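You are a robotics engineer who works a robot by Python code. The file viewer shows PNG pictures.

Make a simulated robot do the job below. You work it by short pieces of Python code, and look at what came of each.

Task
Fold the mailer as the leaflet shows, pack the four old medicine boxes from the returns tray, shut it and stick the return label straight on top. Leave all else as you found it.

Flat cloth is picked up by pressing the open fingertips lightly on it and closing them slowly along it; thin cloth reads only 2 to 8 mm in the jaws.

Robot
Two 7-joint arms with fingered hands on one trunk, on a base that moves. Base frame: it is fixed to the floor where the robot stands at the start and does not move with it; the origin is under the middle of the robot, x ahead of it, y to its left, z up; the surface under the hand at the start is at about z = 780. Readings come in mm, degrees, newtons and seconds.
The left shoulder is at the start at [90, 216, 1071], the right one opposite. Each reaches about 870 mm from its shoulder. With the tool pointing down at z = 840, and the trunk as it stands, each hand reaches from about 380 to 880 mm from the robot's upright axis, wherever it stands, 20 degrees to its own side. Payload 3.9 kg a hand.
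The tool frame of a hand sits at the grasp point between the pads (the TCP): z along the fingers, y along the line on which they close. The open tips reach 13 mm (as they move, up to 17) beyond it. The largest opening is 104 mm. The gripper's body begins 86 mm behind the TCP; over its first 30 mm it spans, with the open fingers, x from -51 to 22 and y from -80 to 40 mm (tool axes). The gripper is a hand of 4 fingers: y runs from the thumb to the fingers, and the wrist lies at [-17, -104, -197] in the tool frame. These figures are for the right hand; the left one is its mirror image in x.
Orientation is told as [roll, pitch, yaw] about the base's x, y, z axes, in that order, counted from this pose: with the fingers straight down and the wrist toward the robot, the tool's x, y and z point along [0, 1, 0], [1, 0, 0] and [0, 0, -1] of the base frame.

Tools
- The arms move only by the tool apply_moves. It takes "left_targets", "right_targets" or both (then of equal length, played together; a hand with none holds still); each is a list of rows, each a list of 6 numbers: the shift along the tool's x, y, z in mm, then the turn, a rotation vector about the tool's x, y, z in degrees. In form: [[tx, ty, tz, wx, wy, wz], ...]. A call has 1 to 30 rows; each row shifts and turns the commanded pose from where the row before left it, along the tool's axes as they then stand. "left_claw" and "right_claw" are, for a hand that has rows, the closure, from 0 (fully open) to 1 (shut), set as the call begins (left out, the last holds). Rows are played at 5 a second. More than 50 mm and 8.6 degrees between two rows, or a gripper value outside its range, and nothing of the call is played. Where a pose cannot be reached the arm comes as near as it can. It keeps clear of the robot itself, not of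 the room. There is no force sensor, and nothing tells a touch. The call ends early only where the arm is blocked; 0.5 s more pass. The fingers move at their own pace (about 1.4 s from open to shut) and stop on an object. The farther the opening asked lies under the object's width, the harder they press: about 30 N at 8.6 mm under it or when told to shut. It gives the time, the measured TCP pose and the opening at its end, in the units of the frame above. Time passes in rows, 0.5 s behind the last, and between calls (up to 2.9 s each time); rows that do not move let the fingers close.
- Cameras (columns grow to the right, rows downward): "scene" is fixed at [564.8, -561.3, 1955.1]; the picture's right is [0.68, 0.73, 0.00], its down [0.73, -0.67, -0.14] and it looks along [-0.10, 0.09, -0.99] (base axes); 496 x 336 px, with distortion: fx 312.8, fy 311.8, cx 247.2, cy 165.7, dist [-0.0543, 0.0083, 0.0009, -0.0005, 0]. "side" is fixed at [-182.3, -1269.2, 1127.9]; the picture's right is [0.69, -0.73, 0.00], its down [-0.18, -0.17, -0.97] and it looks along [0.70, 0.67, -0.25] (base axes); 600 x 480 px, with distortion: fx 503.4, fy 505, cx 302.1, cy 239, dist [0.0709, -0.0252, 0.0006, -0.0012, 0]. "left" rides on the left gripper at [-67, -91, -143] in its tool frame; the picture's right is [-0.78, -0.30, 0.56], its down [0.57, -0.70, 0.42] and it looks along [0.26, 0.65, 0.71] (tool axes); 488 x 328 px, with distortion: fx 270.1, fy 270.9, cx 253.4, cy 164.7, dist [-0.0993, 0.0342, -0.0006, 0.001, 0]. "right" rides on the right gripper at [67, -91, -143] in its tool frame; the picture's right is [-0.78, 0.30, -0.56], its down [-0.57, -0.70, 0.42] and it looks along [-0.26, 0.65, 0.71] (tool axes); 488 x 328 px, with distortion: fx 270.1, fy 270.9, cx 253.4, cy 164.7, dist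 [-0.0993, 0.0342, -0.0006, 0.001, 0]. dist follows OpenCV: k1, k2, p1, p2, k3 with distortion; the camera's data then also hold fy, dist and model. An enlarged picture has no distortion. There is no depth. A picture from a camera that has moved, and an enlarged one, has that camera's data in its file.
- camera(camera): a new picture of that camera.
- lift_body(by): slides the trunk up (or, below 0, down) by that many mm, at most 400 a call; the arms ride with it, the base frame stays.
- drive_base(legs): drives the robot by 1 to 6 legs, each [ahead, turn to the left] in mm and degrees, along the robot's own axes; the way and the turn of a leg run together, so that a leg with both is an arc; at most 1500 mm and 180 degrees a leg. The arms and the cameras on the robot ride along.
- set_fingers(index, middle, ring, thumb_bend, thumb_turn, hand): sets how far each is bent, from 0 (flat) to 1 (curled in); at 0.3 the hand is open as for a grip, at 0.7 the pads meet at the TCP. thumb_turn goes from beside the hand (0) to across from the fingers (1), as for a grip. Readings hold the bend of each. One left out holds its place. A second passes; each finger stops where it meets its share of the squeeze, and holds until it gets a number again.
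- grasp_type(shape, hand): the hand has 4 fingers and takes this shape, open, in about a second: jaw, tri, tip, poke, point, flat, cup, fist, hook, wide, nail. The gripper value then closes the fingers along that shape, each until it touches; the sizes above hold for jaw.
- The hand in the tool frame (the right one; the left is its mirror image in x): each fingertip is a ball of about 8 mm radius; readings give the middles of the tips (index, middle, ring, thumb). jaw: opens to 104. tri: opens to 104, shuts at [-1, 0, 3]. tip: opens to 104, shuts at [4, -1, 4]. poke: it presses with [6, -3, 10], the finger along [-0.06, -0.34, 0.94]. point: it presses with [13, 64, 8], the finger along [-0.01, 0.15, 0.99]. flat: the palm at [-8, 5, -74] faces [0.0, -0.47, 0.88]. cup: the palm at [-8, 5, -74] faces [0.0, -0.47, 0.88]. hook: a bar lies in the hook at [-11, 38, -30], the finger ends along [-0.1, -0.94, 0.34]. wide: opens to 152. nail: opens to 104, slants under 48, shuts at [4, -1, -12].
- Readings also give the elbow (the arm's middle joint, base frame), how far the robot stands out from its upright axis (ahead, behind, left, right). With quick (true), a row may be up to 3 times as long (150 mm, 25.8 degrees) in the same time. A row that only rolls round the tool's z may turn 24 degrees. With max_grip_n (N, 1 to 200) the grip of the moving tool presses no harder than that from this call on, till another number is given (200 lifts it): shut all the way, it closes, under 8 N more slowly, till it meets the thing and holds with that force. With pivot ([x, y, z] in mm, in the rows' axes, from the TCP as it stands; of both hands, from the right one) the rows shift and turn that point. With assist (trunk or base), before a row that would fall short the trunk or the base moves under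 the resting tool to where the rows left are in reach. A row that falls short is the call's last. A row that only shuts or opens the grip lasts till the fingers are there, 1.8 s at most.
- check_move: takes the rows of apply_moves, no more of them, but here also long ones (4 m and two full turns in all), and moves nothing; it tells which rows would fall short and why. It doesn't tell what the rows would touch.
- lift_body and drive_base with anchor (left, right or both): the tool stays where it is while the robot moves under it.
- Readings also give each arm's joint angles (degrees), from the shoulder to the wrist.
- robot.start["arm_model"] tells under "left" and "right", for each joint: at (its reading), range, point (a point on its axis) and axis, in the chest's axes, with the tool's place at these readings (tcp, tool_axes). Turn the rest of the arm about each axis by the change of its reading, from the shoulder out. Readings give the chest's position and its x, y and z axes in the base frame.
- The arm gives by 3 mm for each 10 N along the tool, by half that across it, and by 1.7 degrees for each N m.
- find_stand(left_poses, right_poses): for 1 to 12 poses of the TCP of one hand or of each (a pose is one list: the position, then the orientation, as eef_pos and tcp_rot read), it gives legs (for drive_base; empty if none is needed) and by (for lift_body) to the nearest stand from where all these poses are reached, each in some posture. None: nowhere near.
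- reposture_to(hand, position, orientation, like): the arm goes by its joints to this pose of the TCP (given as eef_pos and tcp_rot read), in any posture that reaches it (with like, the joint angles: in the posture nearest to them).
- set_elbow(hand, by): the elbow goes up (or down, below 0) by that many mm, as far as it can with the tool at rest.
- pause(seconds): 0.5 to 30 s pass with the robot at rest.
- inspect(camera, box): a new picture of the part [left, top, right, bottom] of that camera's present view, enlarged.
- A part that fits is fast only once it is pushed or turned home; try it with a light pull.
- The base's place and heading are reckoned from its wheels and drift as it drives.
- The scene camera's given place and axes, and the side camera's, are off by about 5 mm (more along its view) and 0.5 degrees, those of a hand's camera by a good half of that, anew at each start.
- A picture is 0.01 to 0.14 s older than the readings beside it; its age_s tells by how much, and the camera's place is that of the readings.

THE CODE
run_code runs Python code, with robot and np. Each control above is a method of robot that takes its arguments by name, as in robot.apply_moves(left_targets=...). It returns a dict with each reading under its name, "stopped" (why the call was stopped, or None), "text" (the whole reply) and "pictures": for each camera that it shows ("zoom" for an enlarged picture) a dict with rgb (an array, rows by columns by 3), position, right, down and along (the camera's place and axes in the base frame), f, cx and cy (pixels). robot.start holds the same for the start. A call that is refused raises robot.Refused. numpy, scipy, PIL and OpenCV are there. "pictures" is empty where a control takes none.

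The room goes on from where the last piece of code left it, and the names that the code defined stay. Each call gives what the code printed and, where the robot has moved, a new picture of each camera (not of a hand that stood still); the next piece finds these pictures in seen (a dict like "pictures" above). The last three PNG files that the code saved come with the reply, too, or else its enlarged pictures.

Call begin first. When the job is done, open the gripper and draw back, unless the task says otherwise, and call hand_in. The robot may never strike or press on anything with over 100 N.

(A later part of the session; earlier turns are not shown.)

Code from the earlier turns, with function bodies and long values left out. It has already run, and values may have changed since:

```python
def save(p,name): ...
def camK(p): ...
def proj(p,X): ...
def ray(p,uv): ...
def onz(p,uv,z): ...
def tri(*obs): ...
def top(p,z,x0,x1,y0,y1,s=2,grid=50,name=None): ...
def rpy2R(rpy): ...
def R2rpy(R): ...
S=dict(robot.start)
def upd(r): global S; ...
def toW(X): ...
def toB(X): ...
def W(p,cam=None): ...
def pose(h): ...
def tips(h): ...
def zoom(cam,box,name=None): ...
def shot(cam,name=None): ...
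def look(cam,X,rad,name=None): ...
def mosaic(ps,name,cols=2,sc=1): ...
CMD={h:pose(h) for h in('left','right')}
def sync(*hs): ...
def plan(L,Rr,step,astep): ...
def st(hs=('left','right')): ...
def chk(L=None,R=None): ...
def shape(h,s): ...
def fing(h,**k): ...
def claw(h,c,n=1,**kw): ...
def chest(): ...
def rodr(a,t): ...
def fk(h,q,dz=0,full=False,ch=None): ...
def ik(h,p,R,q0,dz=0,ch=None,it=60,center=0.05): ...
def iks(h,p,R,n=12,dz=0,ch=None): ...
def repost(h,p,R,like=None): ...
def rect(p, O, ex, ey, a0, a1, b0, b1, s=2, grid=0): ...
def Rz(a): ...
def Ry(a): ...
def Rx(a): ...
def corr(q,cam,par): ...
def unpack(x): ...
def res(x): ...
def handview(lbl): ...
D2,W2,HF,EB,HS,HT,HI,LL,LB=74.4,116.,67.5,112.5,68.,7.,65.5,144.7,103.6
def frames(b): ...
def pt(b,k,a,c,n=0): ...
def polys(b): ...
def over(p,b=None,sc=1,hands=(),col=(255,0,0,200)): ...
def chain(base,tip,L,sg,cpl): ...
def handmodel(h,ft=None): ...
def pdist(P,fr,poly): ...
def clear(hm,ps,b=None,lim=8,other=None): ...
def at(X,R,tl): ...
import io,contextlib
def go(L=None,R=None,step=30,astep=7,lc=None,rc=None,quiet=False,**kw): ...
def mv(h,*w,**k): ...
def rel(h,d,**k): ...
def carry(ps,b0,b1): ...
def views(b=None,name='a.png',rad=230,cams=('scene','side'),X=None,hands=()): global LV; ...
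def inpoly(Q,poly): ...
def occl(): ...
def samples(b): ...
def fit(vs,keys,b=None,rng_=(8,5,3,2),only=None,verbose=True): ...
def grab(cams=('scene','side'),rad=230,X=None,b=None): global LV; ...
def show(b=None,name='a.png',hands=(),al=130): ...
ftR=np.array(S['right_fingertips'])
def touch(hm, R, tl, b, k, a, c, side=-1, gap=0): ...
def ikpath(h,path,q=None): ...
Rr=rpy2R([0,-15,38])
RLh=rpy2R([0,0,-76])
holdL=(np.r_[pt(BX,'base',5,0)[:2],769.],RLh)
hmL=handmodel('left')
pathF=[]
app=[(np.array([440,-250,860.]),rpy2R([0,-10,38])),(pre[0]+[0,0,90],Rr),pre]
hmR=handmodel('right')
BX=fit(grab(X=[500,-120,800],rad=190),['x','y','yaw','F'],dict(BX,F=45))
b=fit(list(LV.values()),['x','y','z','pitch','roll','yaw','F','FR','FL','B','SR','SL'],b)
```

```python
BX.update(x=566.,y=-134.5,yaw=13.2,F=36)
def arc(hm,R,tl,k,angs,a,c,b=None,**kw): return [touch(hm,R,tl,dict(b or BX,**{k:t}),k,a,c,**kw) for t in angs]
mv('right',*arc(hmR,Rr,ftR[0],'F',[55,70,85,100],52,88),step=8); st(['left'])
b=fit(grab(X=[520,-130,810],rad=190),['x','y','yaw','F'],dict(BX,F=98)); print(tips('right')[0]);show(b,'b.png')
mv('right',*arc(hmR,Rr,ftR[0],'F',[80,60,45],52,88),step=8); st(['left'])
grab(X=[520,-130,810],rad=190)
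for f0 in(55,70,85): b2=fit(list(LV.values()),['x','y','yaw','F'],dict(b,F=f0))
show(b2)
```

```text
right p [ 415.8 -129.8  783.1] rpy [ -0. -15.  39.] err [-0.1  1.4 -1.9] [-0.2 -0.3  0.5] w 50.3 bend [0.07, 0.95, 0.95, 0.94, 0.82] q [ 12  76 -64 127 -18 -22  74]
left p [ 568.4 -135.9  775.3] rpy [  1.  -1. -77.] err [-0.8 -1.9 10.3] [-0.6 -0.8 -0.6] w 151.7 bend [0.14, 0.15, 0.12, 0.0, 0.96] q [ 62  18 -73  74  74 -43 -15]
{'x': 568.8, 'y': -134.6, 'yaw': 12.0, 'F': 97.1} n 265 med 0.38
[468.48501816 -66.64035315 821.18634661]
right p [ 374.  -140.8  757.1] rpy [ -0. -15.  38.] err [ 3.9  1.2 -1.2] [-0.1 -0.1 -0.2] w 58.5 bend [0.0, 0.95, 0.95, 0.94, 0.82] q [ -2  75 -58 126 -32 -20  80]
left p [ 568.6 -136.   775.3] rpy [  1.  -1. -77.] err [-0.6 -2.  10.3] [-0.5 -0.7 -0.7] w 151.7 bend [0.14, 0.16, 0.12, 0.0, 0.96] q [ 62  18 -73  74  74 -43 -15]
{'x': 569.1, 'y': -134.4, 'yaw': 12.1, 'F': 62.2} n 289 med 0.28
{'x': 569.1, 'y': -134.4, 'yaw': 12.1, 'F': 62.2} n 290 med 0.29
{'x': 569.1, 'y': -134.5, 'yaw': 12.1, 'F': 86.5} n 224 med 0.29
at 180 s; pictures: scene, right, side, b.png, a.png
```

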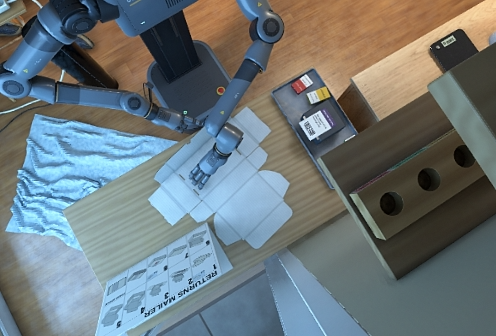

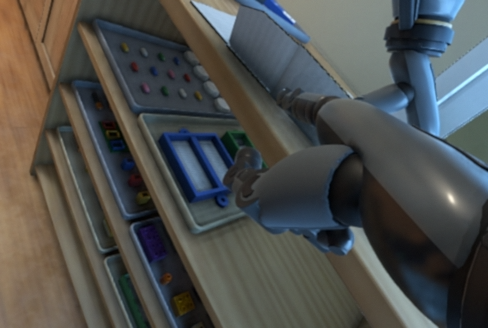

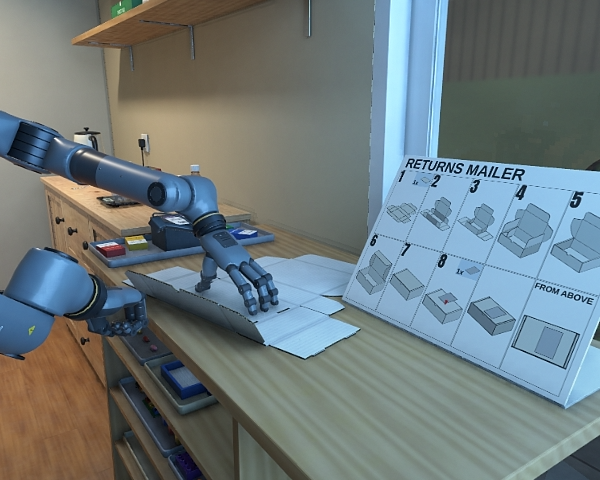

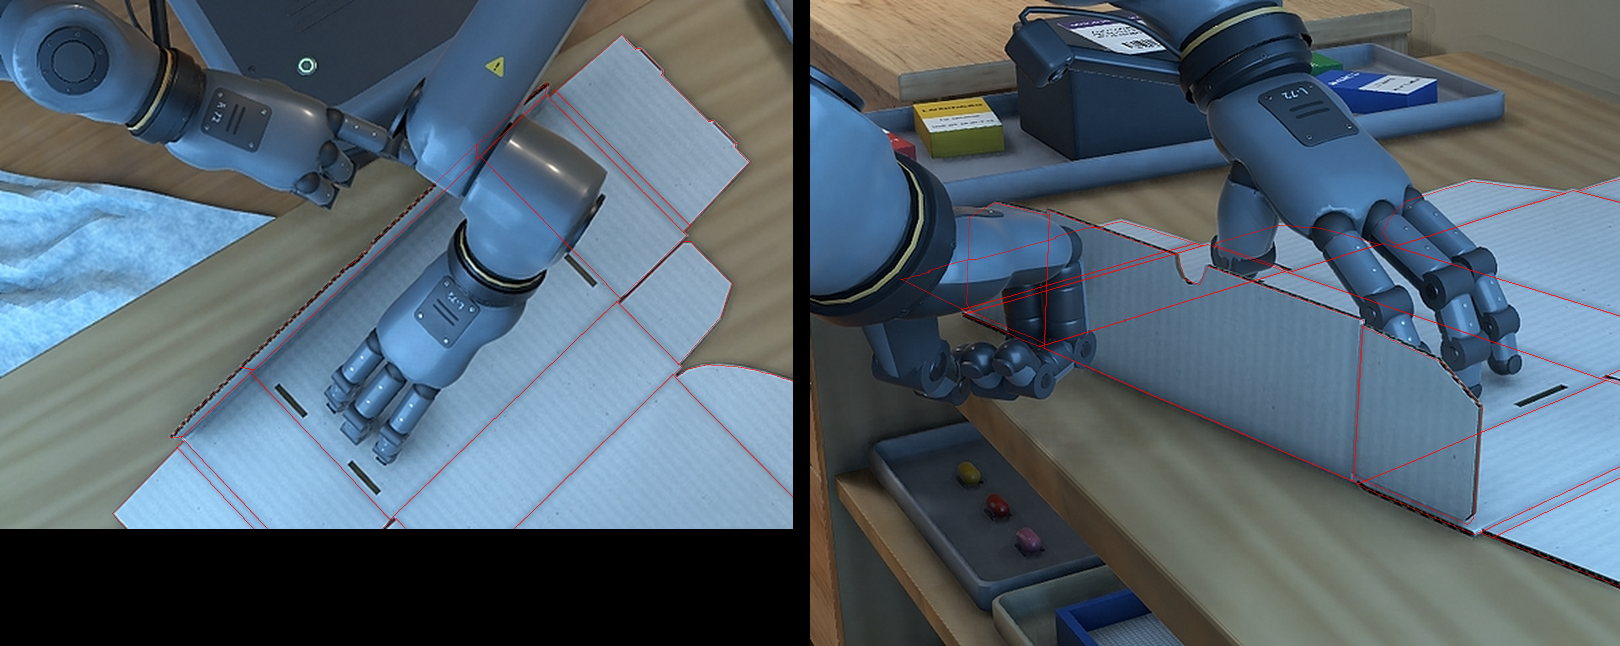

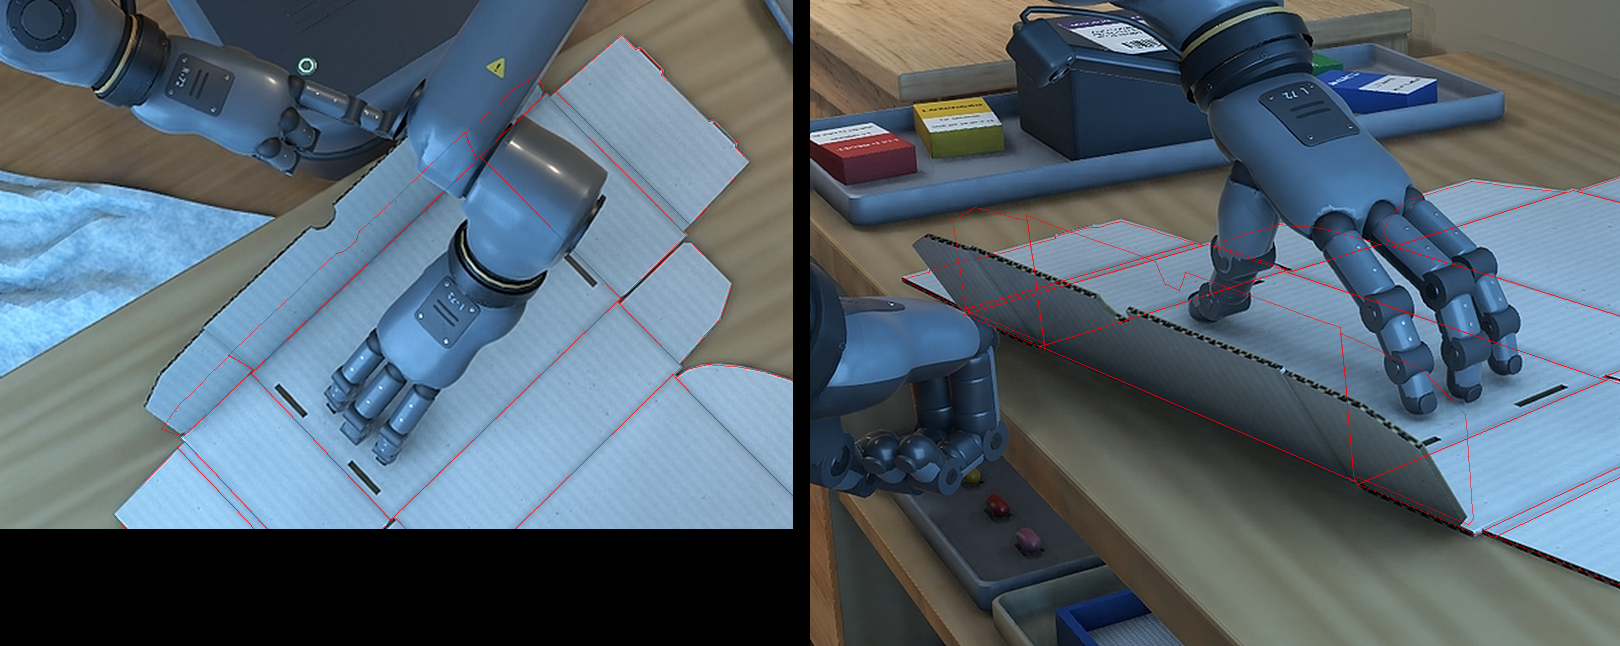

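```python
BX=fit(list(LV.values()),['x','y','yaw','F'],dict(b,F=62))
pa=arc(hmR,Rr,ftR[0],'F',[45,60,80,100,115,130],54,45)
for t,p in zip([45,60,80,100,115,130],pa): print(t,clear(hmR,p,dict(BX,F=t),other=(hmL,pose('left'))),clear(hmL,pose('left'),dict(BX,F=t),lim=20))
mv('right',*pa,step=10); st(['left'])
b=fit(grab(X=[520,-130,810],rad=190),['x','y','yaw','F'],dict(BX,F=126)); print(tips('right')[0]);show(b,'b.png')
upd(robot.pause(seconds=3))
mv('right',*pa[::-1][1:5],step=10)
def scan(key,cands,keys=None,b=None,only=None):
    b=b or BX;best=None
    for f0 in cands:
        with contextlib.redirect_stdout(io.StringIO()) as o: b2=fit(list(LV.values()),keys or[key],dict(b,**{key:f0}),rng_=(6,3,1.5),only=only)
        n=int(o.getvalue().split(' n ')[1].split()[0]);print(key,f0,'->',round(b2[key],1),n,end=' | ')
        if best is None or n>best[0]: best=(n,b2)
    print();return best[1]
grab(X=[520,-130,810],rad=190);BX=scan('F',[75,85,95],['x','y','yaw','F'],b);show()
```

```text
{'x': 569.1, 'y': -134.4, 'yaw': 12.1, 'F': 62.2} n 291 med 0.26
45 {'F': ('idx2', -0.4)} {'base': ('thT', -3.7), 'table': ('thT', -0.7)}
60 {'F': ('idx2', -0.0)} {'base': ('thT', -3.7), 'table': ('thT', -0.7)}
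80 {'F': ('idxT', -0.0)} {'base': ('thT', -3.7), 'table': ('thT', -0.7)}
100 {'F': ('idxT', -0.0)} {'base': ('thT', -3.7), 'table': ('thT', -0.7)}
115 {'F': ('idxT', -0.0)} {'base': ('thT', -3.7), 'table': ('thT', -0.7)}
130 {'F': ('idxT', -0.0), 'hand': ('idxT', 'th1', 24.0)} {'base': ('thT', -3.7), 'F': ('idx1', 8.6), 'table': ('thT', -0.7)}
right p [ 459.1 -165.5  779.4] rpy [ -0. -15.  38.] err [ 2.6  0.1 -0.2] [ 0.1 -0.4  0.3] w 65.3 bend [0.0, 0.95, 0.95, 0.94, 0.82] q [ 16  78 -64 119 -16 -14  77]
left p [ 568.4 -136.1  775.4] rpy [  1.  -1. -76.] err [-0.8 -2.1 10.4] [-0.6 -0.9 -0.5] w 151.7 bend [0.14, 0.16, 0.12, 0.0, 0.96] q [ 62  18 -73  74  74 -43 -15]
{'x': 569.0, 'y': -134.4, 'yaw': 12.1, 'F': 128.3} n 231 med 0.41
[519.04276715 -96.78836455 838.05333279]
right p [ 396.6 -178.   770.9] rpy [ -0. -15.  38.] err [ 2.6  1.  -2.5] [-0.1 -0.2 -0.2] w 59.8 bend [0.0, 0.95, 0.95, 0.94, 0.82] q [ -3  81 -52 124 -31 -13  84]
F 75 -> 78.4 213 | F 85 -> 84.3 217 | F 95 -> 97.4 275 |
at 189 s; pictures: scene, right, side, b.png, a.png
```

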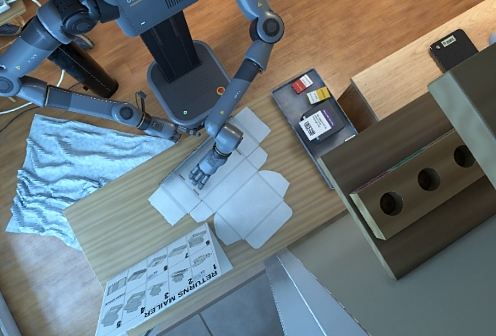

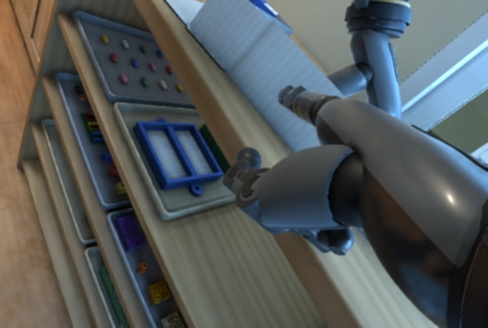

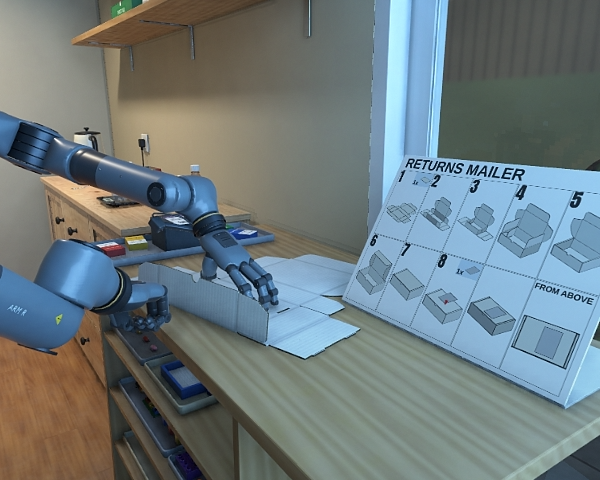

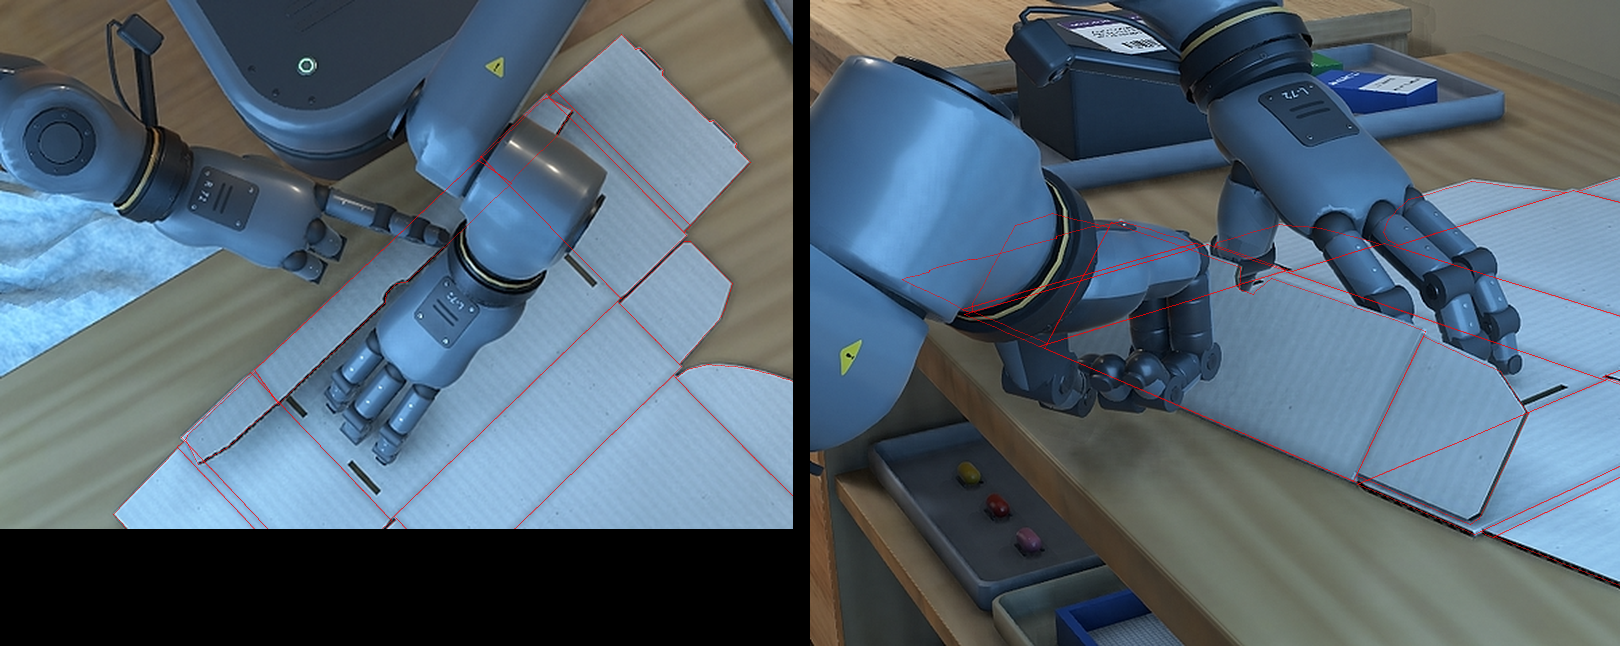

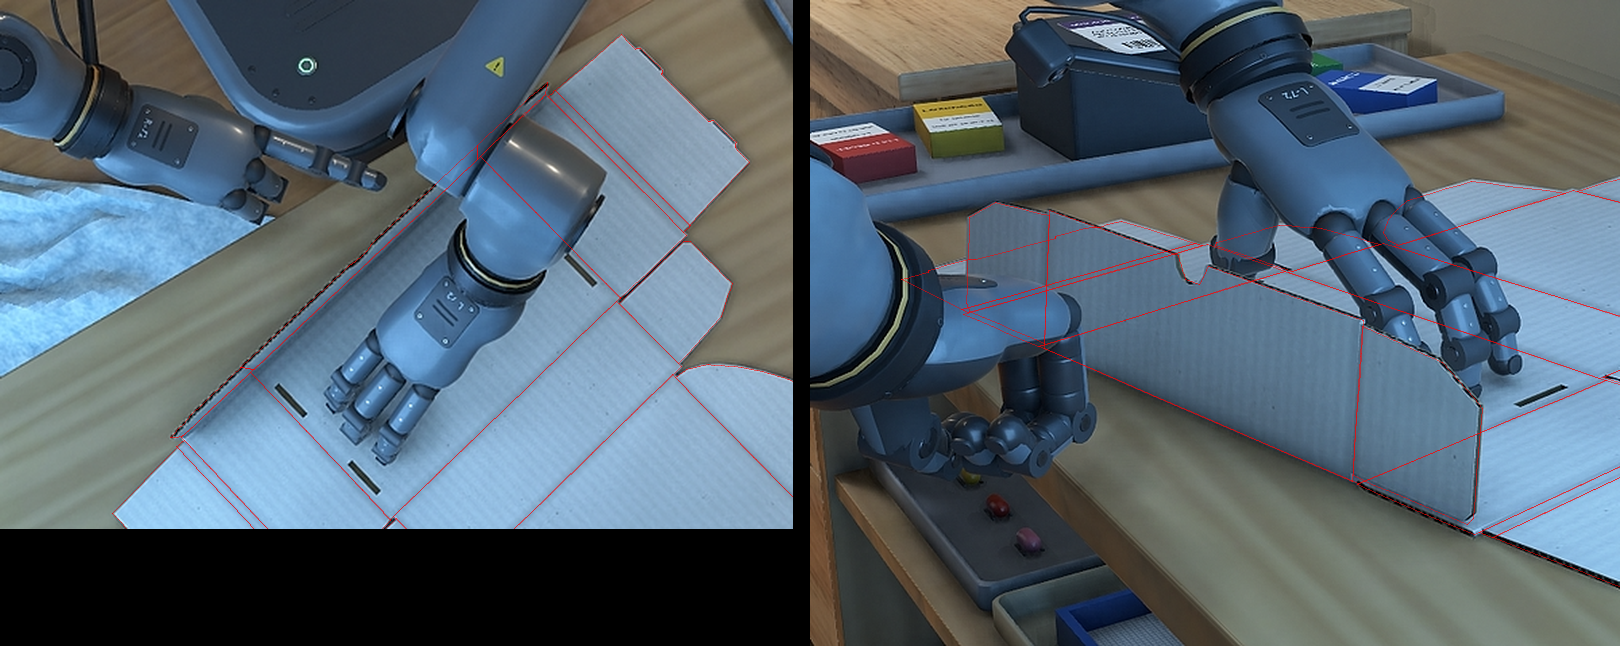

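```python
mv('right',([380,-200,860],Rr),([470,-400,940],rpy2R([0,-10,50])),quiet=True)
rel('left',[0,0,15],step=8,quiet=True);rel('left',[0,0,90],quiet=True);sync()
shape('left','jaw');claw('left',0.5,2);print(S['left_fingertips'])
mv('left',([490,-110,900],rpy2R([0,0,12])))
BX=fit(grab(X=[540,-130,810],rad=220),['x','y','yaw','F']);show()
print(chk(L=[(pt(BX,'F',35,0),rpy2R([0,0,12])),([445,-75,830],rpy2R([0,0,-2])),([460,-75,950],rpy2R([0,10,-2]))]))
```

```text
[[-10.1, 33.5, 4.1], [11.0, 33.8, 4.2], [32.1, 33.8, 0.0], [-0.1, -34.3, 2.8]]
left p [ 490.  -112.6  902.3] rpy [ 0. -0. 12.] err [-0.  -2.6  2.3] [ 0.1 -0.2  0. ] w 51.6 bend [0.5, 0.5, 0.5, 0.51, 1.0] q [  56   13  -71  103   20 -106   97]
{'x': 568.7, 'y': -134.6, 'yaw': 12.1, 'F': 97.2} n 453 med 0.37
every row is in reach
left fingertips at the last pose, as now bent (base frame): [[302.0, -506.0, 940.0], [308.0, -485.0, 940.0], [314.0, -465.0, 944.0], [241.0, -480.0, 953.0]]
at 200 s; pictures: scene, right, left, side, a.png
```

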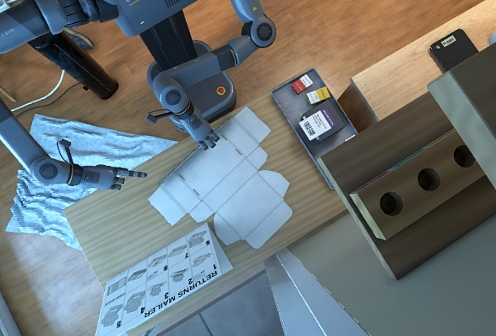

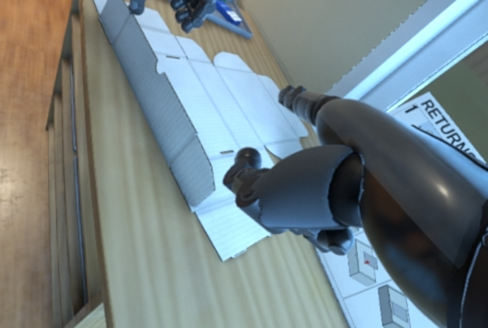

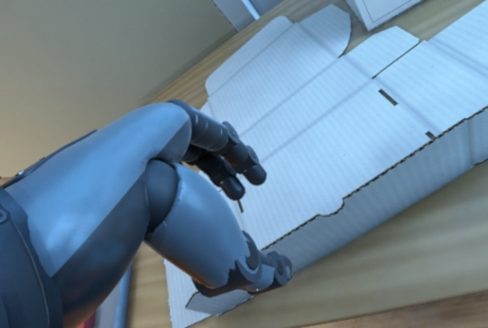

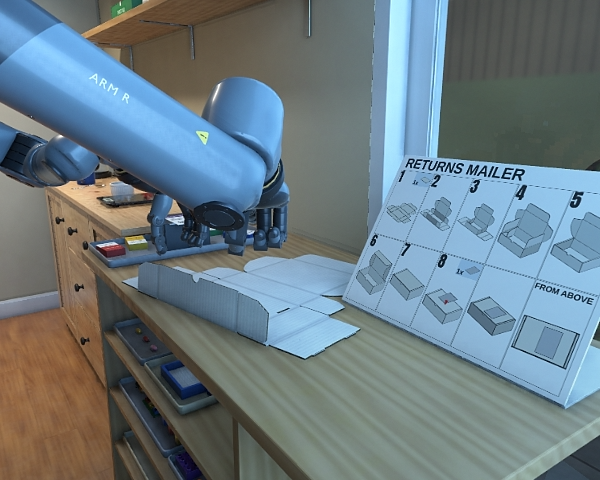

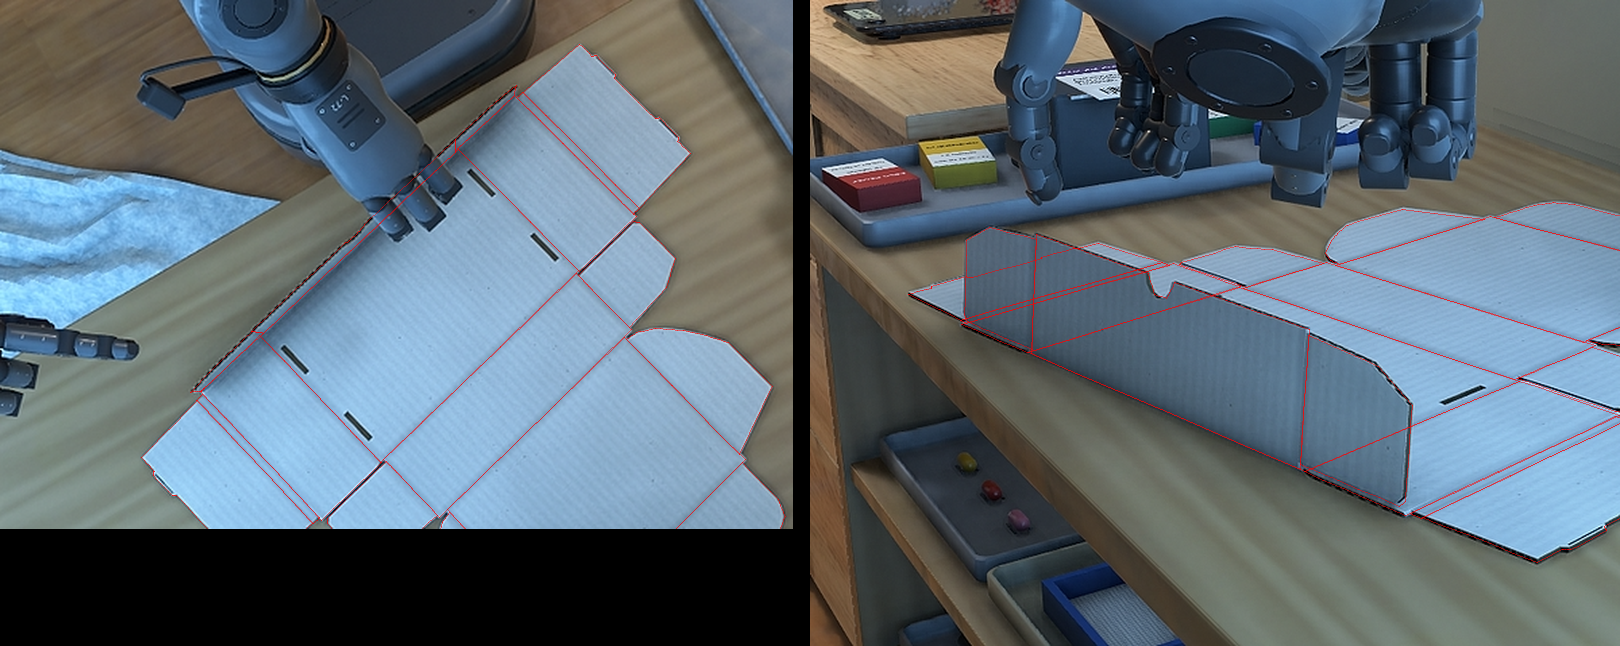

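```python
sync('left');Rg=rpy2R([0,7,BX['yaw']]);g=pt(BX,'F',36,0)
mv('left',(g+[7,0,55],Rg),quiet=True);sync('left');mv('left',(g,Rg),step=15)
claw('left',1,3,max_grip_n=18);claw('left',1,3);st(['left']);print(S['left_fingertips'])
rel('left',[0,0,10],step=5,quiet=True)
b1=dict(BX,x=555,y=-105,yaw=8.);b2=dict(BX,x=522,y=-75,yaw=-2.)
go(L=[carry(CMD['left'],BX,b1),carry(CMD['left'],BX,b2)],step=10,astep=2)
b=fit(grab(X=[560,-90,810],rad=260),['x','y','z','pitch','roll','yaw','F'],dict(b2,z=789,pitch=1.3),rng_=(14,8,5,3,2));show(b)
```

```text
left p [ 502.7 -149.6  815.2] rpy [-0.  7. 12.] err [ 2.4 -0.3 -2. ] [-0.1 -0.4  0.1] w 51.8 bend [0.5, 0.5, 0.5, 0.51, 1.0] q [ 60   7 -78  85  28 -91 101]
left p [ 502.8 -149.8  815.1] rpy [-0.  7. 12.] err [ 2.4 -0.5 -2.1] [-0.1 -0.4  0. ] w 1.1 bend [0.71, 0.71, 0.71, 0.68, 1.0] q [ 60   7 -78  85  28 -91 101]
[[-7.2, 5.2, 2.6], [11.0, 4.8, 4.5], [29.3, 5.2, 0.6], [0.0, -9.2, 2.6]]
left p [452.  -72.8 825.2] rpy [-0.  7. -2.] err [-0.2 -0.3 -2. ] [-0.1  0.1 -0.2] w 0.6 bend [0.71, 0.71, 0.71, 0.68, 1.0] q [ 54  28 -80 112  26 -89  93]
{'x': 521.7, 'y': -64.5, 'z': 790.2, 'pitch': 1.5, 'roll': 0.6, 'yaw': 5.1, 'F': 102.4} n 507 med 0.5
at 209 s; pictures: scene, left, side, a.png
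```

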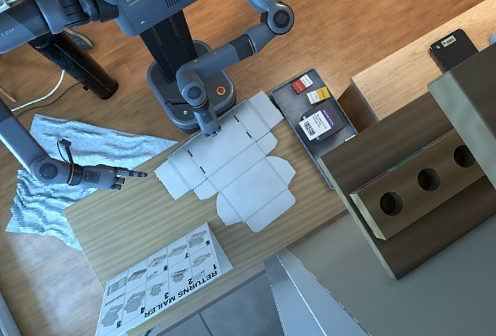

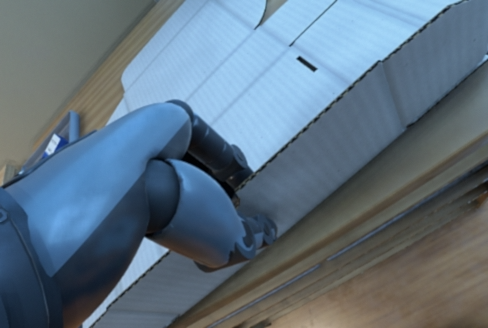

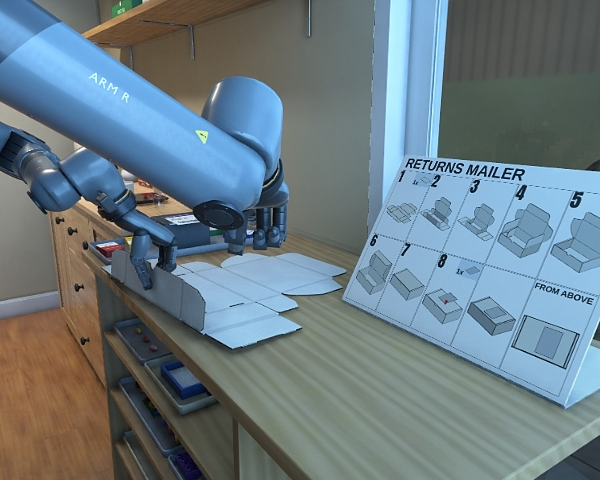

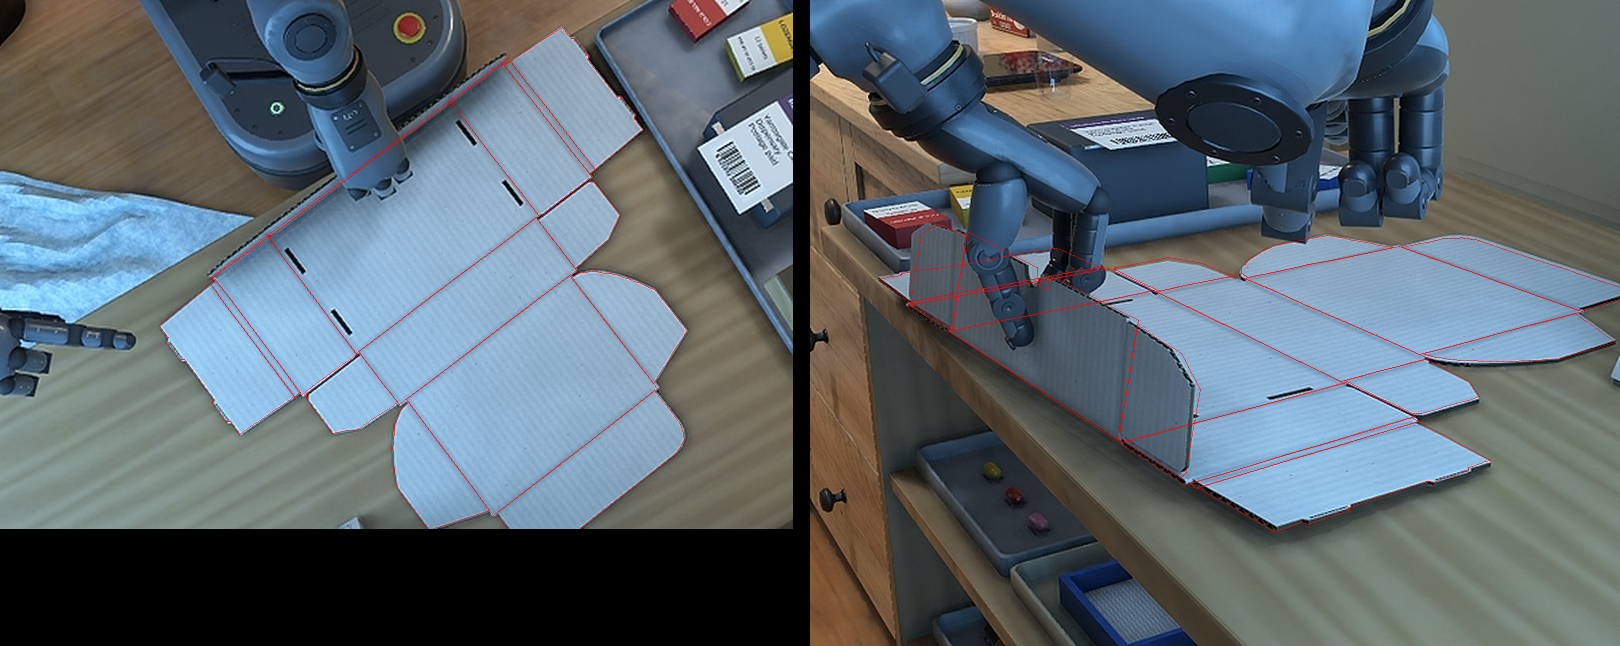

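```python
mv('left',([455,-85,827],rpy2R([0,7,-11])),step=6,astep=2)
b=fit(grab(X=[560,-90,810],rad=260),['x','y','z','pitch','roll','yaw'],dict(b,y=-85,yaw=-1,F=97),rng_=(14,8,5,3,2));show(b,'b.png')
mv('left',([462,-85,880],rpy2R([0,14,-6])),([480,-85,945],rpy2R([0,24,-6])),step=10,astep=2)
b=fit(grab(X=[600,-90,850],rad=260),['x','y','z','pitch','roll','yaw','F','B','L'],dict(b,x=535,z=885,pitch=18,F=97),rng_=(16,10,5,3,2));show(b)
```

```text
left p [454.2 -85.5 823.8] rpy [ -0.   7. -11.] err [-0.8 -0.5 -3.2] [-0.1 -0.2  0. ] w 0.2 bend [0.71, 0.71, 0.72, 0.68, 1.0] q [ 56  28 -81 112  27 -83  86]
{'x': 524.7, 'y': -84.5, 'z': 788.9, 'pitch': 2.6, 'roll': 0.5, 'yaw': -0.6} n 508 med 0.49
left p [478.8 -85.7 943.3] rpy [ 0. 24. -6.] err [-1.2 -0.7 -1.7] [ 0.1 -0.3 -0.2] w 0.2 bend [0.71, 0.71, 0.72, 0.68, 1.0] q [ 67  24 -62 104  59 -99  78]
{'x': 535.8, 'y': -82.7, 'z': 888.3, 'pitch': 19.8, 'roll': 1.7, 'yaw': 0.6, 'F': 97.9, 'B': 1.5, 'L': 1.7} n 524 med 0.2
at 213 s; pictures: scene, left, side, b.png, a.png
```

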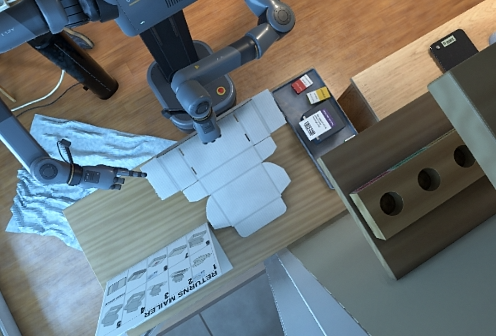

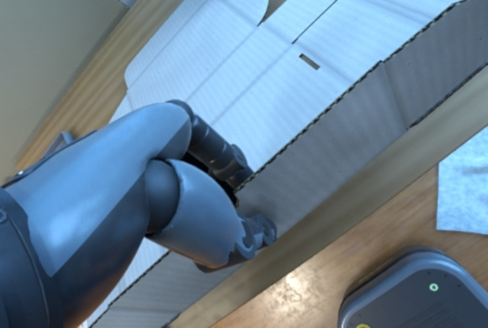

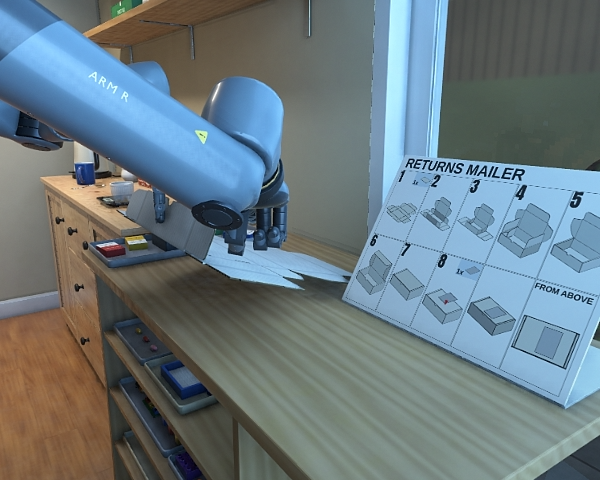

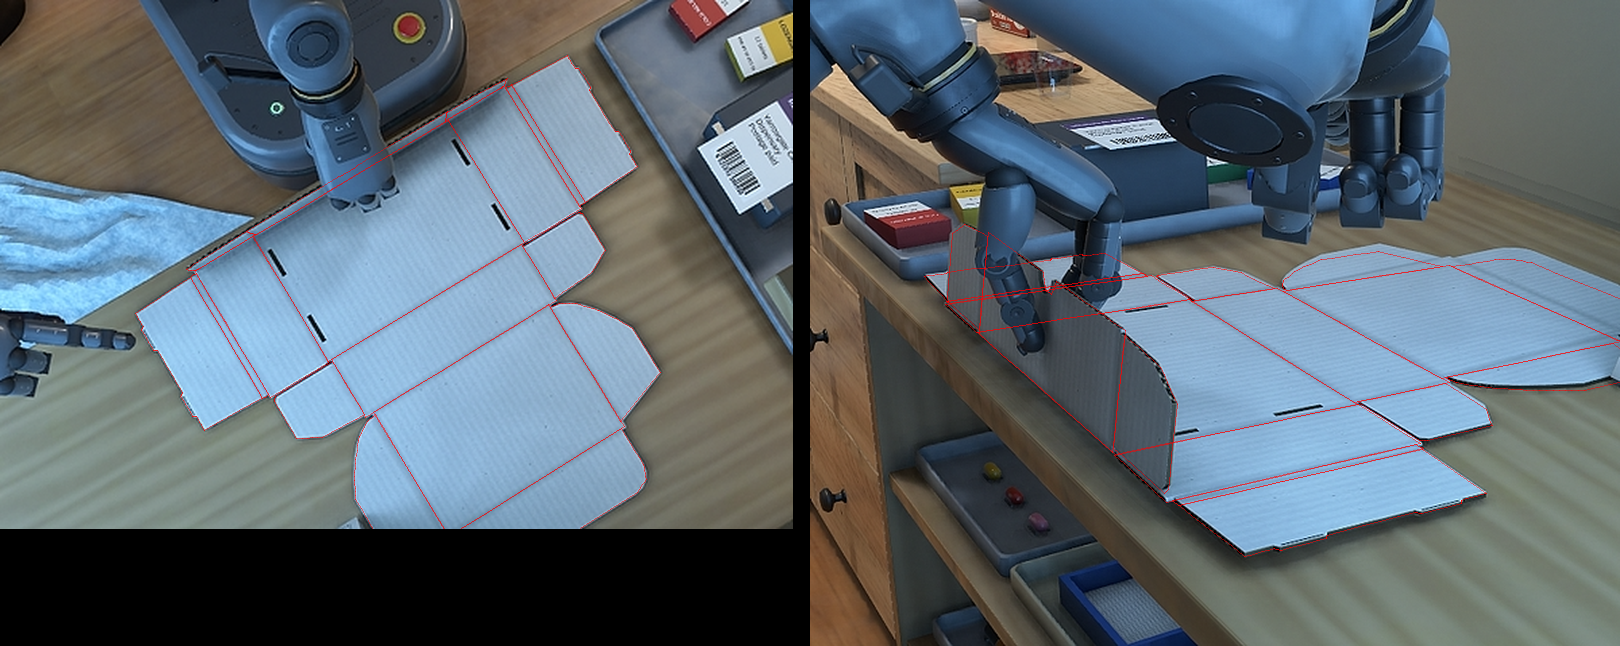

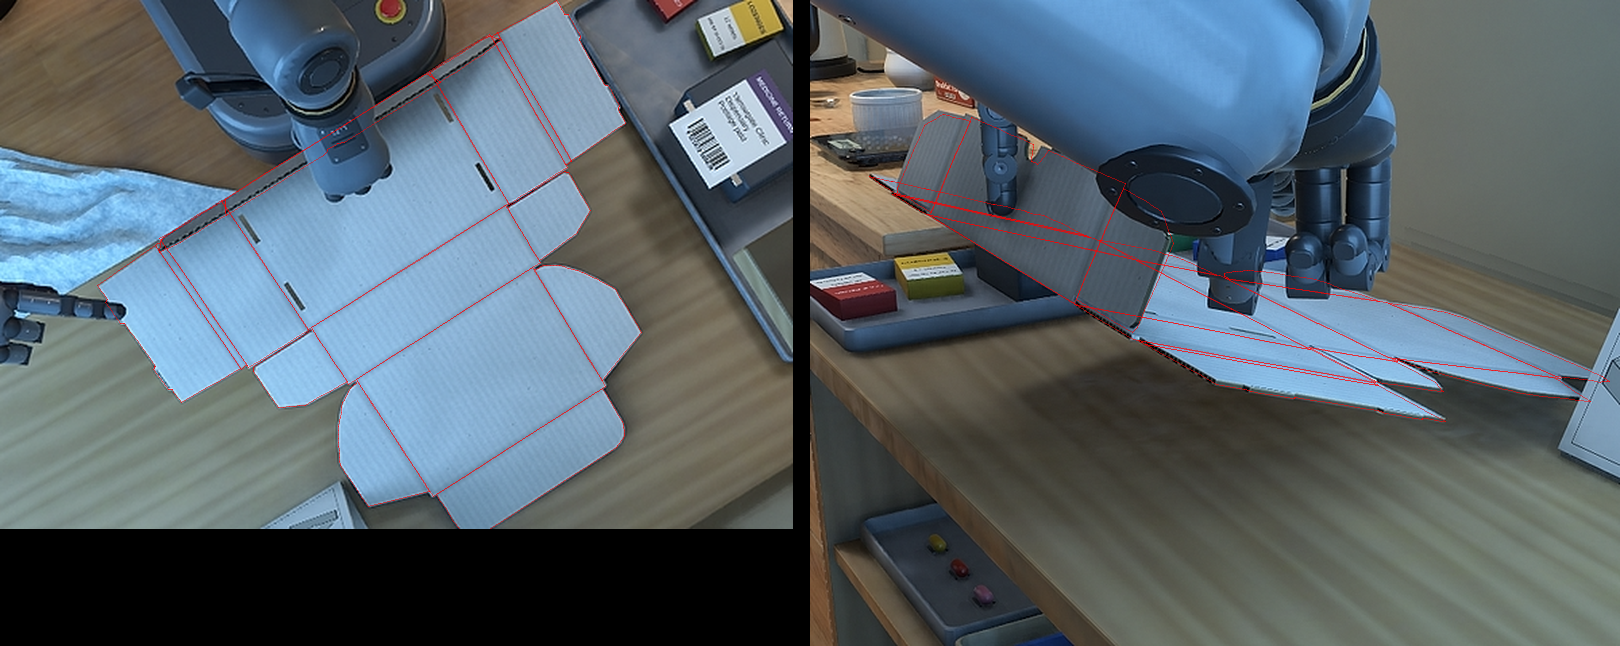

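```python
BX=b
mv('right',([470,-480,940],rpy2R([0,-10,55])),quiet=True)
bt=dict(BX,x=508,y=-83,z=781.5,pitch=0,roll=0,yaw=0,B=20,L=0)
hmR=handmodel('right');ftR=np.array(S['right_fingertips']);print(ftR)
for pit,yaw,r_ in[(-12,90,85),(-12,80,85),(-12,75,90),(-5,80,85)]:
    R=rpy2R([0,pit,yaw]);tp=np.array([bt['x']+D2+r_*0.93,bt['y']-92,797.]);ps_=at(tp,R,ftR[0])
    print(pit,yaw,r_,ps_[0].round(),'ramp',clear(hmR,ps_,BX))
    for B in(15,20,25,30): print('   ',B,clear(hmR,ps_,dict(bt,B=B)))
    # side wall coming down
    print('    SR',[clear(hmR,ps_,dict(bt,z=z)).get('SR') for z in(790,810,830,850)],[clear(hmR,ps_,dict(bt,z=z)).get('IR') for z in(790,810,830,850,870)])
    for dz in(0,-100,-200):
        o=iks('right',*ps_,n=5,dz=dz);print('    dz',dz,[(x[0].round(),round(x[1])) for x in o[:2]])
```

```text
[[ 16.9  96.8 -26.7]
 [-11.2 -11.  -48. ]
 [-29.7 -14.6 -53. ]
 [ 22.1  23.4 -18.5]]
-12 90 85 [ 678. -264.  751.] ramp {'B': ('idx1', 6.1), 'DR': ('idx1', 4.9), 'BR': ('palm', -3.1), 'table': ('th2', -10.0)}
    15 {'B': ('idxT', 5.5), 'L': ('idx3', -8.5), 'DR': ('rng1', -4.1), 'table': ('th2', -10.0)}
    20 {'B': ('idx3', 7.5), 'L': ('idx2', -9.5), 'DR': ('idx2', -6.9), 'table': ('th2', -10.0)}
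    25 {'L': ('idx2', -6.2), 'DR': ('idx2', -9.5), 'table': ('th2', -10.0)}
    30 {'L': ('idx2', 0.5), 'DR': ('idx1', -9.5), 'table': ('th2', -10.0)}
    SR [None, None, None, None] [None, None, None, None, None]
    dz 0 []
    dz -100 []
    dz -200 [(array([  78.,   40., -134.,   14.,   19.,   93.,   66.]), 12)]
-12 80 85 [ 663. -266.  751.] ramp {'B': ('idx1', 7.4), 'BR': ('palm', -11.9), 'table': ('th2', -10.0)}
    15 {'B': ('idxT', 5.5), 'L': ('idx3', -8.5), 'DR': ('idx2', -2.0), 'table': ('th2', -10.0)}
    20 {'B': ('idx3', 6.7), 'L': ('idx2', -9.5), 'DR': ('idx2', -7.0), 'table': ('th2', -10.0)}
    25 {'L': ('idx2', -6.5), 'DR': ('idx2', -9.5), 'table': ('th2', -10.0)}
    30 {'L': ('idx2', -0.6), 'DR': ('idx1', -9.5), 'table': ('th2', -10.0)}
    SR [None, None, None, None] [None, None, None, None, None]
    dz 0 []
    dz -100 [(array([ 60.,  47., -78.,  29., -29.,  75.,  73.]), 27), (array([  74.,   11.,   89.,   31.,  -20.,  -99., -107.]), 16)]
    dz -200 [(array([ 52.,  49., -25.,  61., 104., -85., -68.]), 30), (array([  88.,   10.,  104.,   41.,  -40., -107., -107.]), 8)]
-12 75 90 [ 659. -265.  751.] ramp {'B': ('idx1', 6.8), 'DR': ('idx1', 7.5), 'BR': ('palm', -11.0), 'IR': ('cam', 6.8), 'table': ('th2', -10.0)}
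    15 {'L': ('idx3', -8.5), 'DR': ('idx2', -3.0), 'BR': ('th2', 6.3), 'table': ('th2', -10.0)}
    20 {'L': ('idx2', -9.5), 'DR': ('idx2', -7.1), 'table': ('th2', -10.0)}
    25 {'L': ('idx2', -5.8), 'DR': ('idx2', -9.5), 'table': ('th2', -10.0)}
    30 {'L': ('idx2', 0.7), 'DR': ('idx1', -9.5), 'table': ('th2', -10.0)}
    SR [None, None, None, None] [None, None, None, None, ('cam', 6.4)]
    dz 0 [(array([  62.,   34., -142.,   17.,   38.,   71.,   58.]), 5)]
    dz -100 []
    dz -200 [(array([ 55.,  56., -48.,  46., -55.,  76.,  94.]), 39), (array([ 48.,  50., -22.,  68., 101., -82., -61.]), 33)]
-5 80 85 [ 662. -271.  762.] ramp {'B': ('idx1', 2.2), 'DR': ('idx1', 5.8), 'BR': ('palm', -11.3), 'table': ('thT', -6.6)}
    15 {'B': ('idxT', 5.5), 'L': ('idx3', -8.0), 'DR': ('idx3', -0.5), 'BR': ('th3', 3.2), 'table': ('thT', -6.6)}
    20 {'B': ('idx3', 6.9), 'L': ('idx2', -9.0), 'DR': ('idx2', -5.2), 'BR': ('th2', 7.0), 'table': ('thT', -6.6)}
    25 {'L': ('idx2', -9.0), 'DR': ('idx2', -9.5), 'table': ('thT', -6.6)}
    30 {'L': ('idx2', -3.3), 'DR': ('idx2', -9.5), 'table': ('thT', -6.6)}
    SR [None, None, None, None] [None, None, None, None, None]
    dz 0 [(array([ 55.,  30., -25.,  28.,  88., -78., -91.]), 26)]
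    dz -100 [(array([ 57.,  46., -53.,  31., -60.,  78.,  83.]), 29), (array([ 82.,   6., 123.,  55., 121.,  98.,  49.]), 17)]
    dz -200 [(array([ 57.,  53., -34.,  64., 105., -84., -64.]), 31), (array([ 96.,   7., 126.,  64., 111., 103.,  49.]), 12)]
at 215 s; pictures: scene, right, side
```

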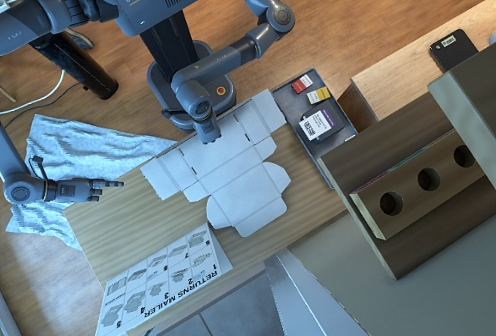

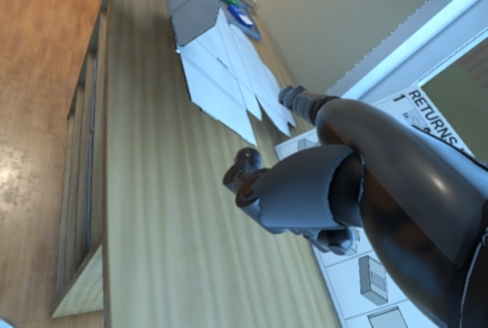

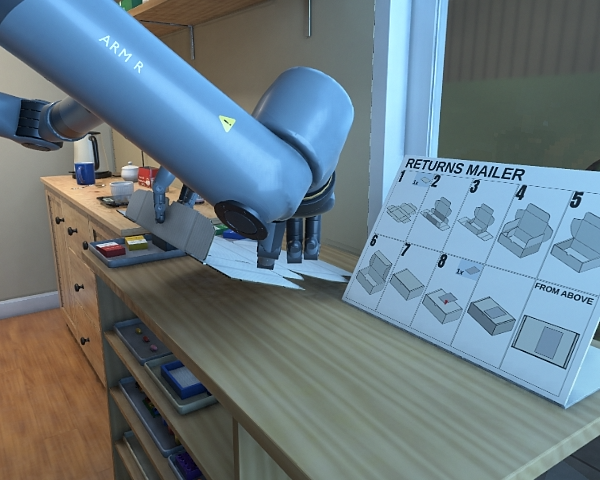

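```python
shape('right','flat');upd(robot.pause(seconds=0.5));print(S['right_fingertips'])
TH={}
for tt in(0.0,0.25,0.5,0.75,1.0):
    for tb in(0.0,0.3,0.6,1.0):
        fing('right',thumb_bend=tb,thumb_turn=tt);upd(robot.pause(seconds=0.5));TH[tt,tb]=S['right_fingertips'][3];print(tt,tb,TH[tt,tb],S['right_bend'])
```

```text
[[15.9, 92.6, -20.8], [-10.7, 105.1, -19.8], [-39.2, 97.2, -23.1], [40.8, 56.0, -46.5]]
0.0 0.0 [106.2, -44.5, -88.4] [0.0, 0.0, 0.0, 0.04, 0.0]
0.0 0.3 [107.7, -29.1, -79.9] [0.0, 0.0, 0.0, 0.29, 0.0]
0.0 0.6 [95.8, 2.6, -64.6] [0.0, 0.0, 0.0, 0.5, 0.0]
0.0 1.0 [42.1, 42.9, -54.0] [0.0, 0.0, 0.0, 1.0, 0.0]
0.25 0.0 [96.2, -59.0, -54.2] [0.0, 0.0, 0.0, 0.08, 0.24]
0.25 0.3 [95.8, -45.1, -48.0] [0.0, 0.0, 0.0, 0.35, 0.24]
0.25 0.6 [86.4, -9.4, -38.0] [0.0, 0.0, 0.0, 0.49, 0.25]
0.25 1.0 [38.2, 38.1, -43.4] [0.0, 0.0, 0.0, 1.0, 0.27]
0.5 0.0 [72.4, -72.9, -30.7] [0.0, 0.0, 0.0, 0.01, 0.47]
0.5 0.3 [71.9, -55.7, -21.4] [0.0, 0.0, 0.0, 0.32, 0.48]
0.5 0.6 [66.5, -34.1, -14.2] [0.0, 0.0, 0.0, 0.38, 0.51]
0.5 1.0 [30.5, 35.7, -37.8] [0.0, 0.0, 0.0, 1.0, 0.52]
0.75 0.0 [39.0, -79.0, -13.8] [0.0, 0.0, 0.0, 0.04, 0.71]
0.75 0.3 [37.9, -62.4, -3.6] [0.0, 0.0, 0.0, 0.32, 0.73]
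0.75 0.6 [33.8, -39.8, 2.3] [0.0, 0.0, 0.0, 0.32, 0.76]
0.75 1.0 [31.0, 5.0, -1.8] [0.0, 0.0, 0.0, 0.14, 0.77]
1.0 0.0 [2.9, -76.6, -6.6] [0.0, 0.0, 0.0, 0.07, 0.95]
1.0 0.3 [-0.2, -60.7, 1.6] [0.0, 0.0, 0.0, 0.32, 0.97]
1.0 0.6 [-3.0, -39.3, 4.9] [0.0, 0.0, 0.0, 0.32, 1.0]
1.0 1.0 [4.1, 8.9, 0.6] [0.0, 0.0, 0.0, 0.04, 1.0]
at 248 s; pictures: scene, right, side
```

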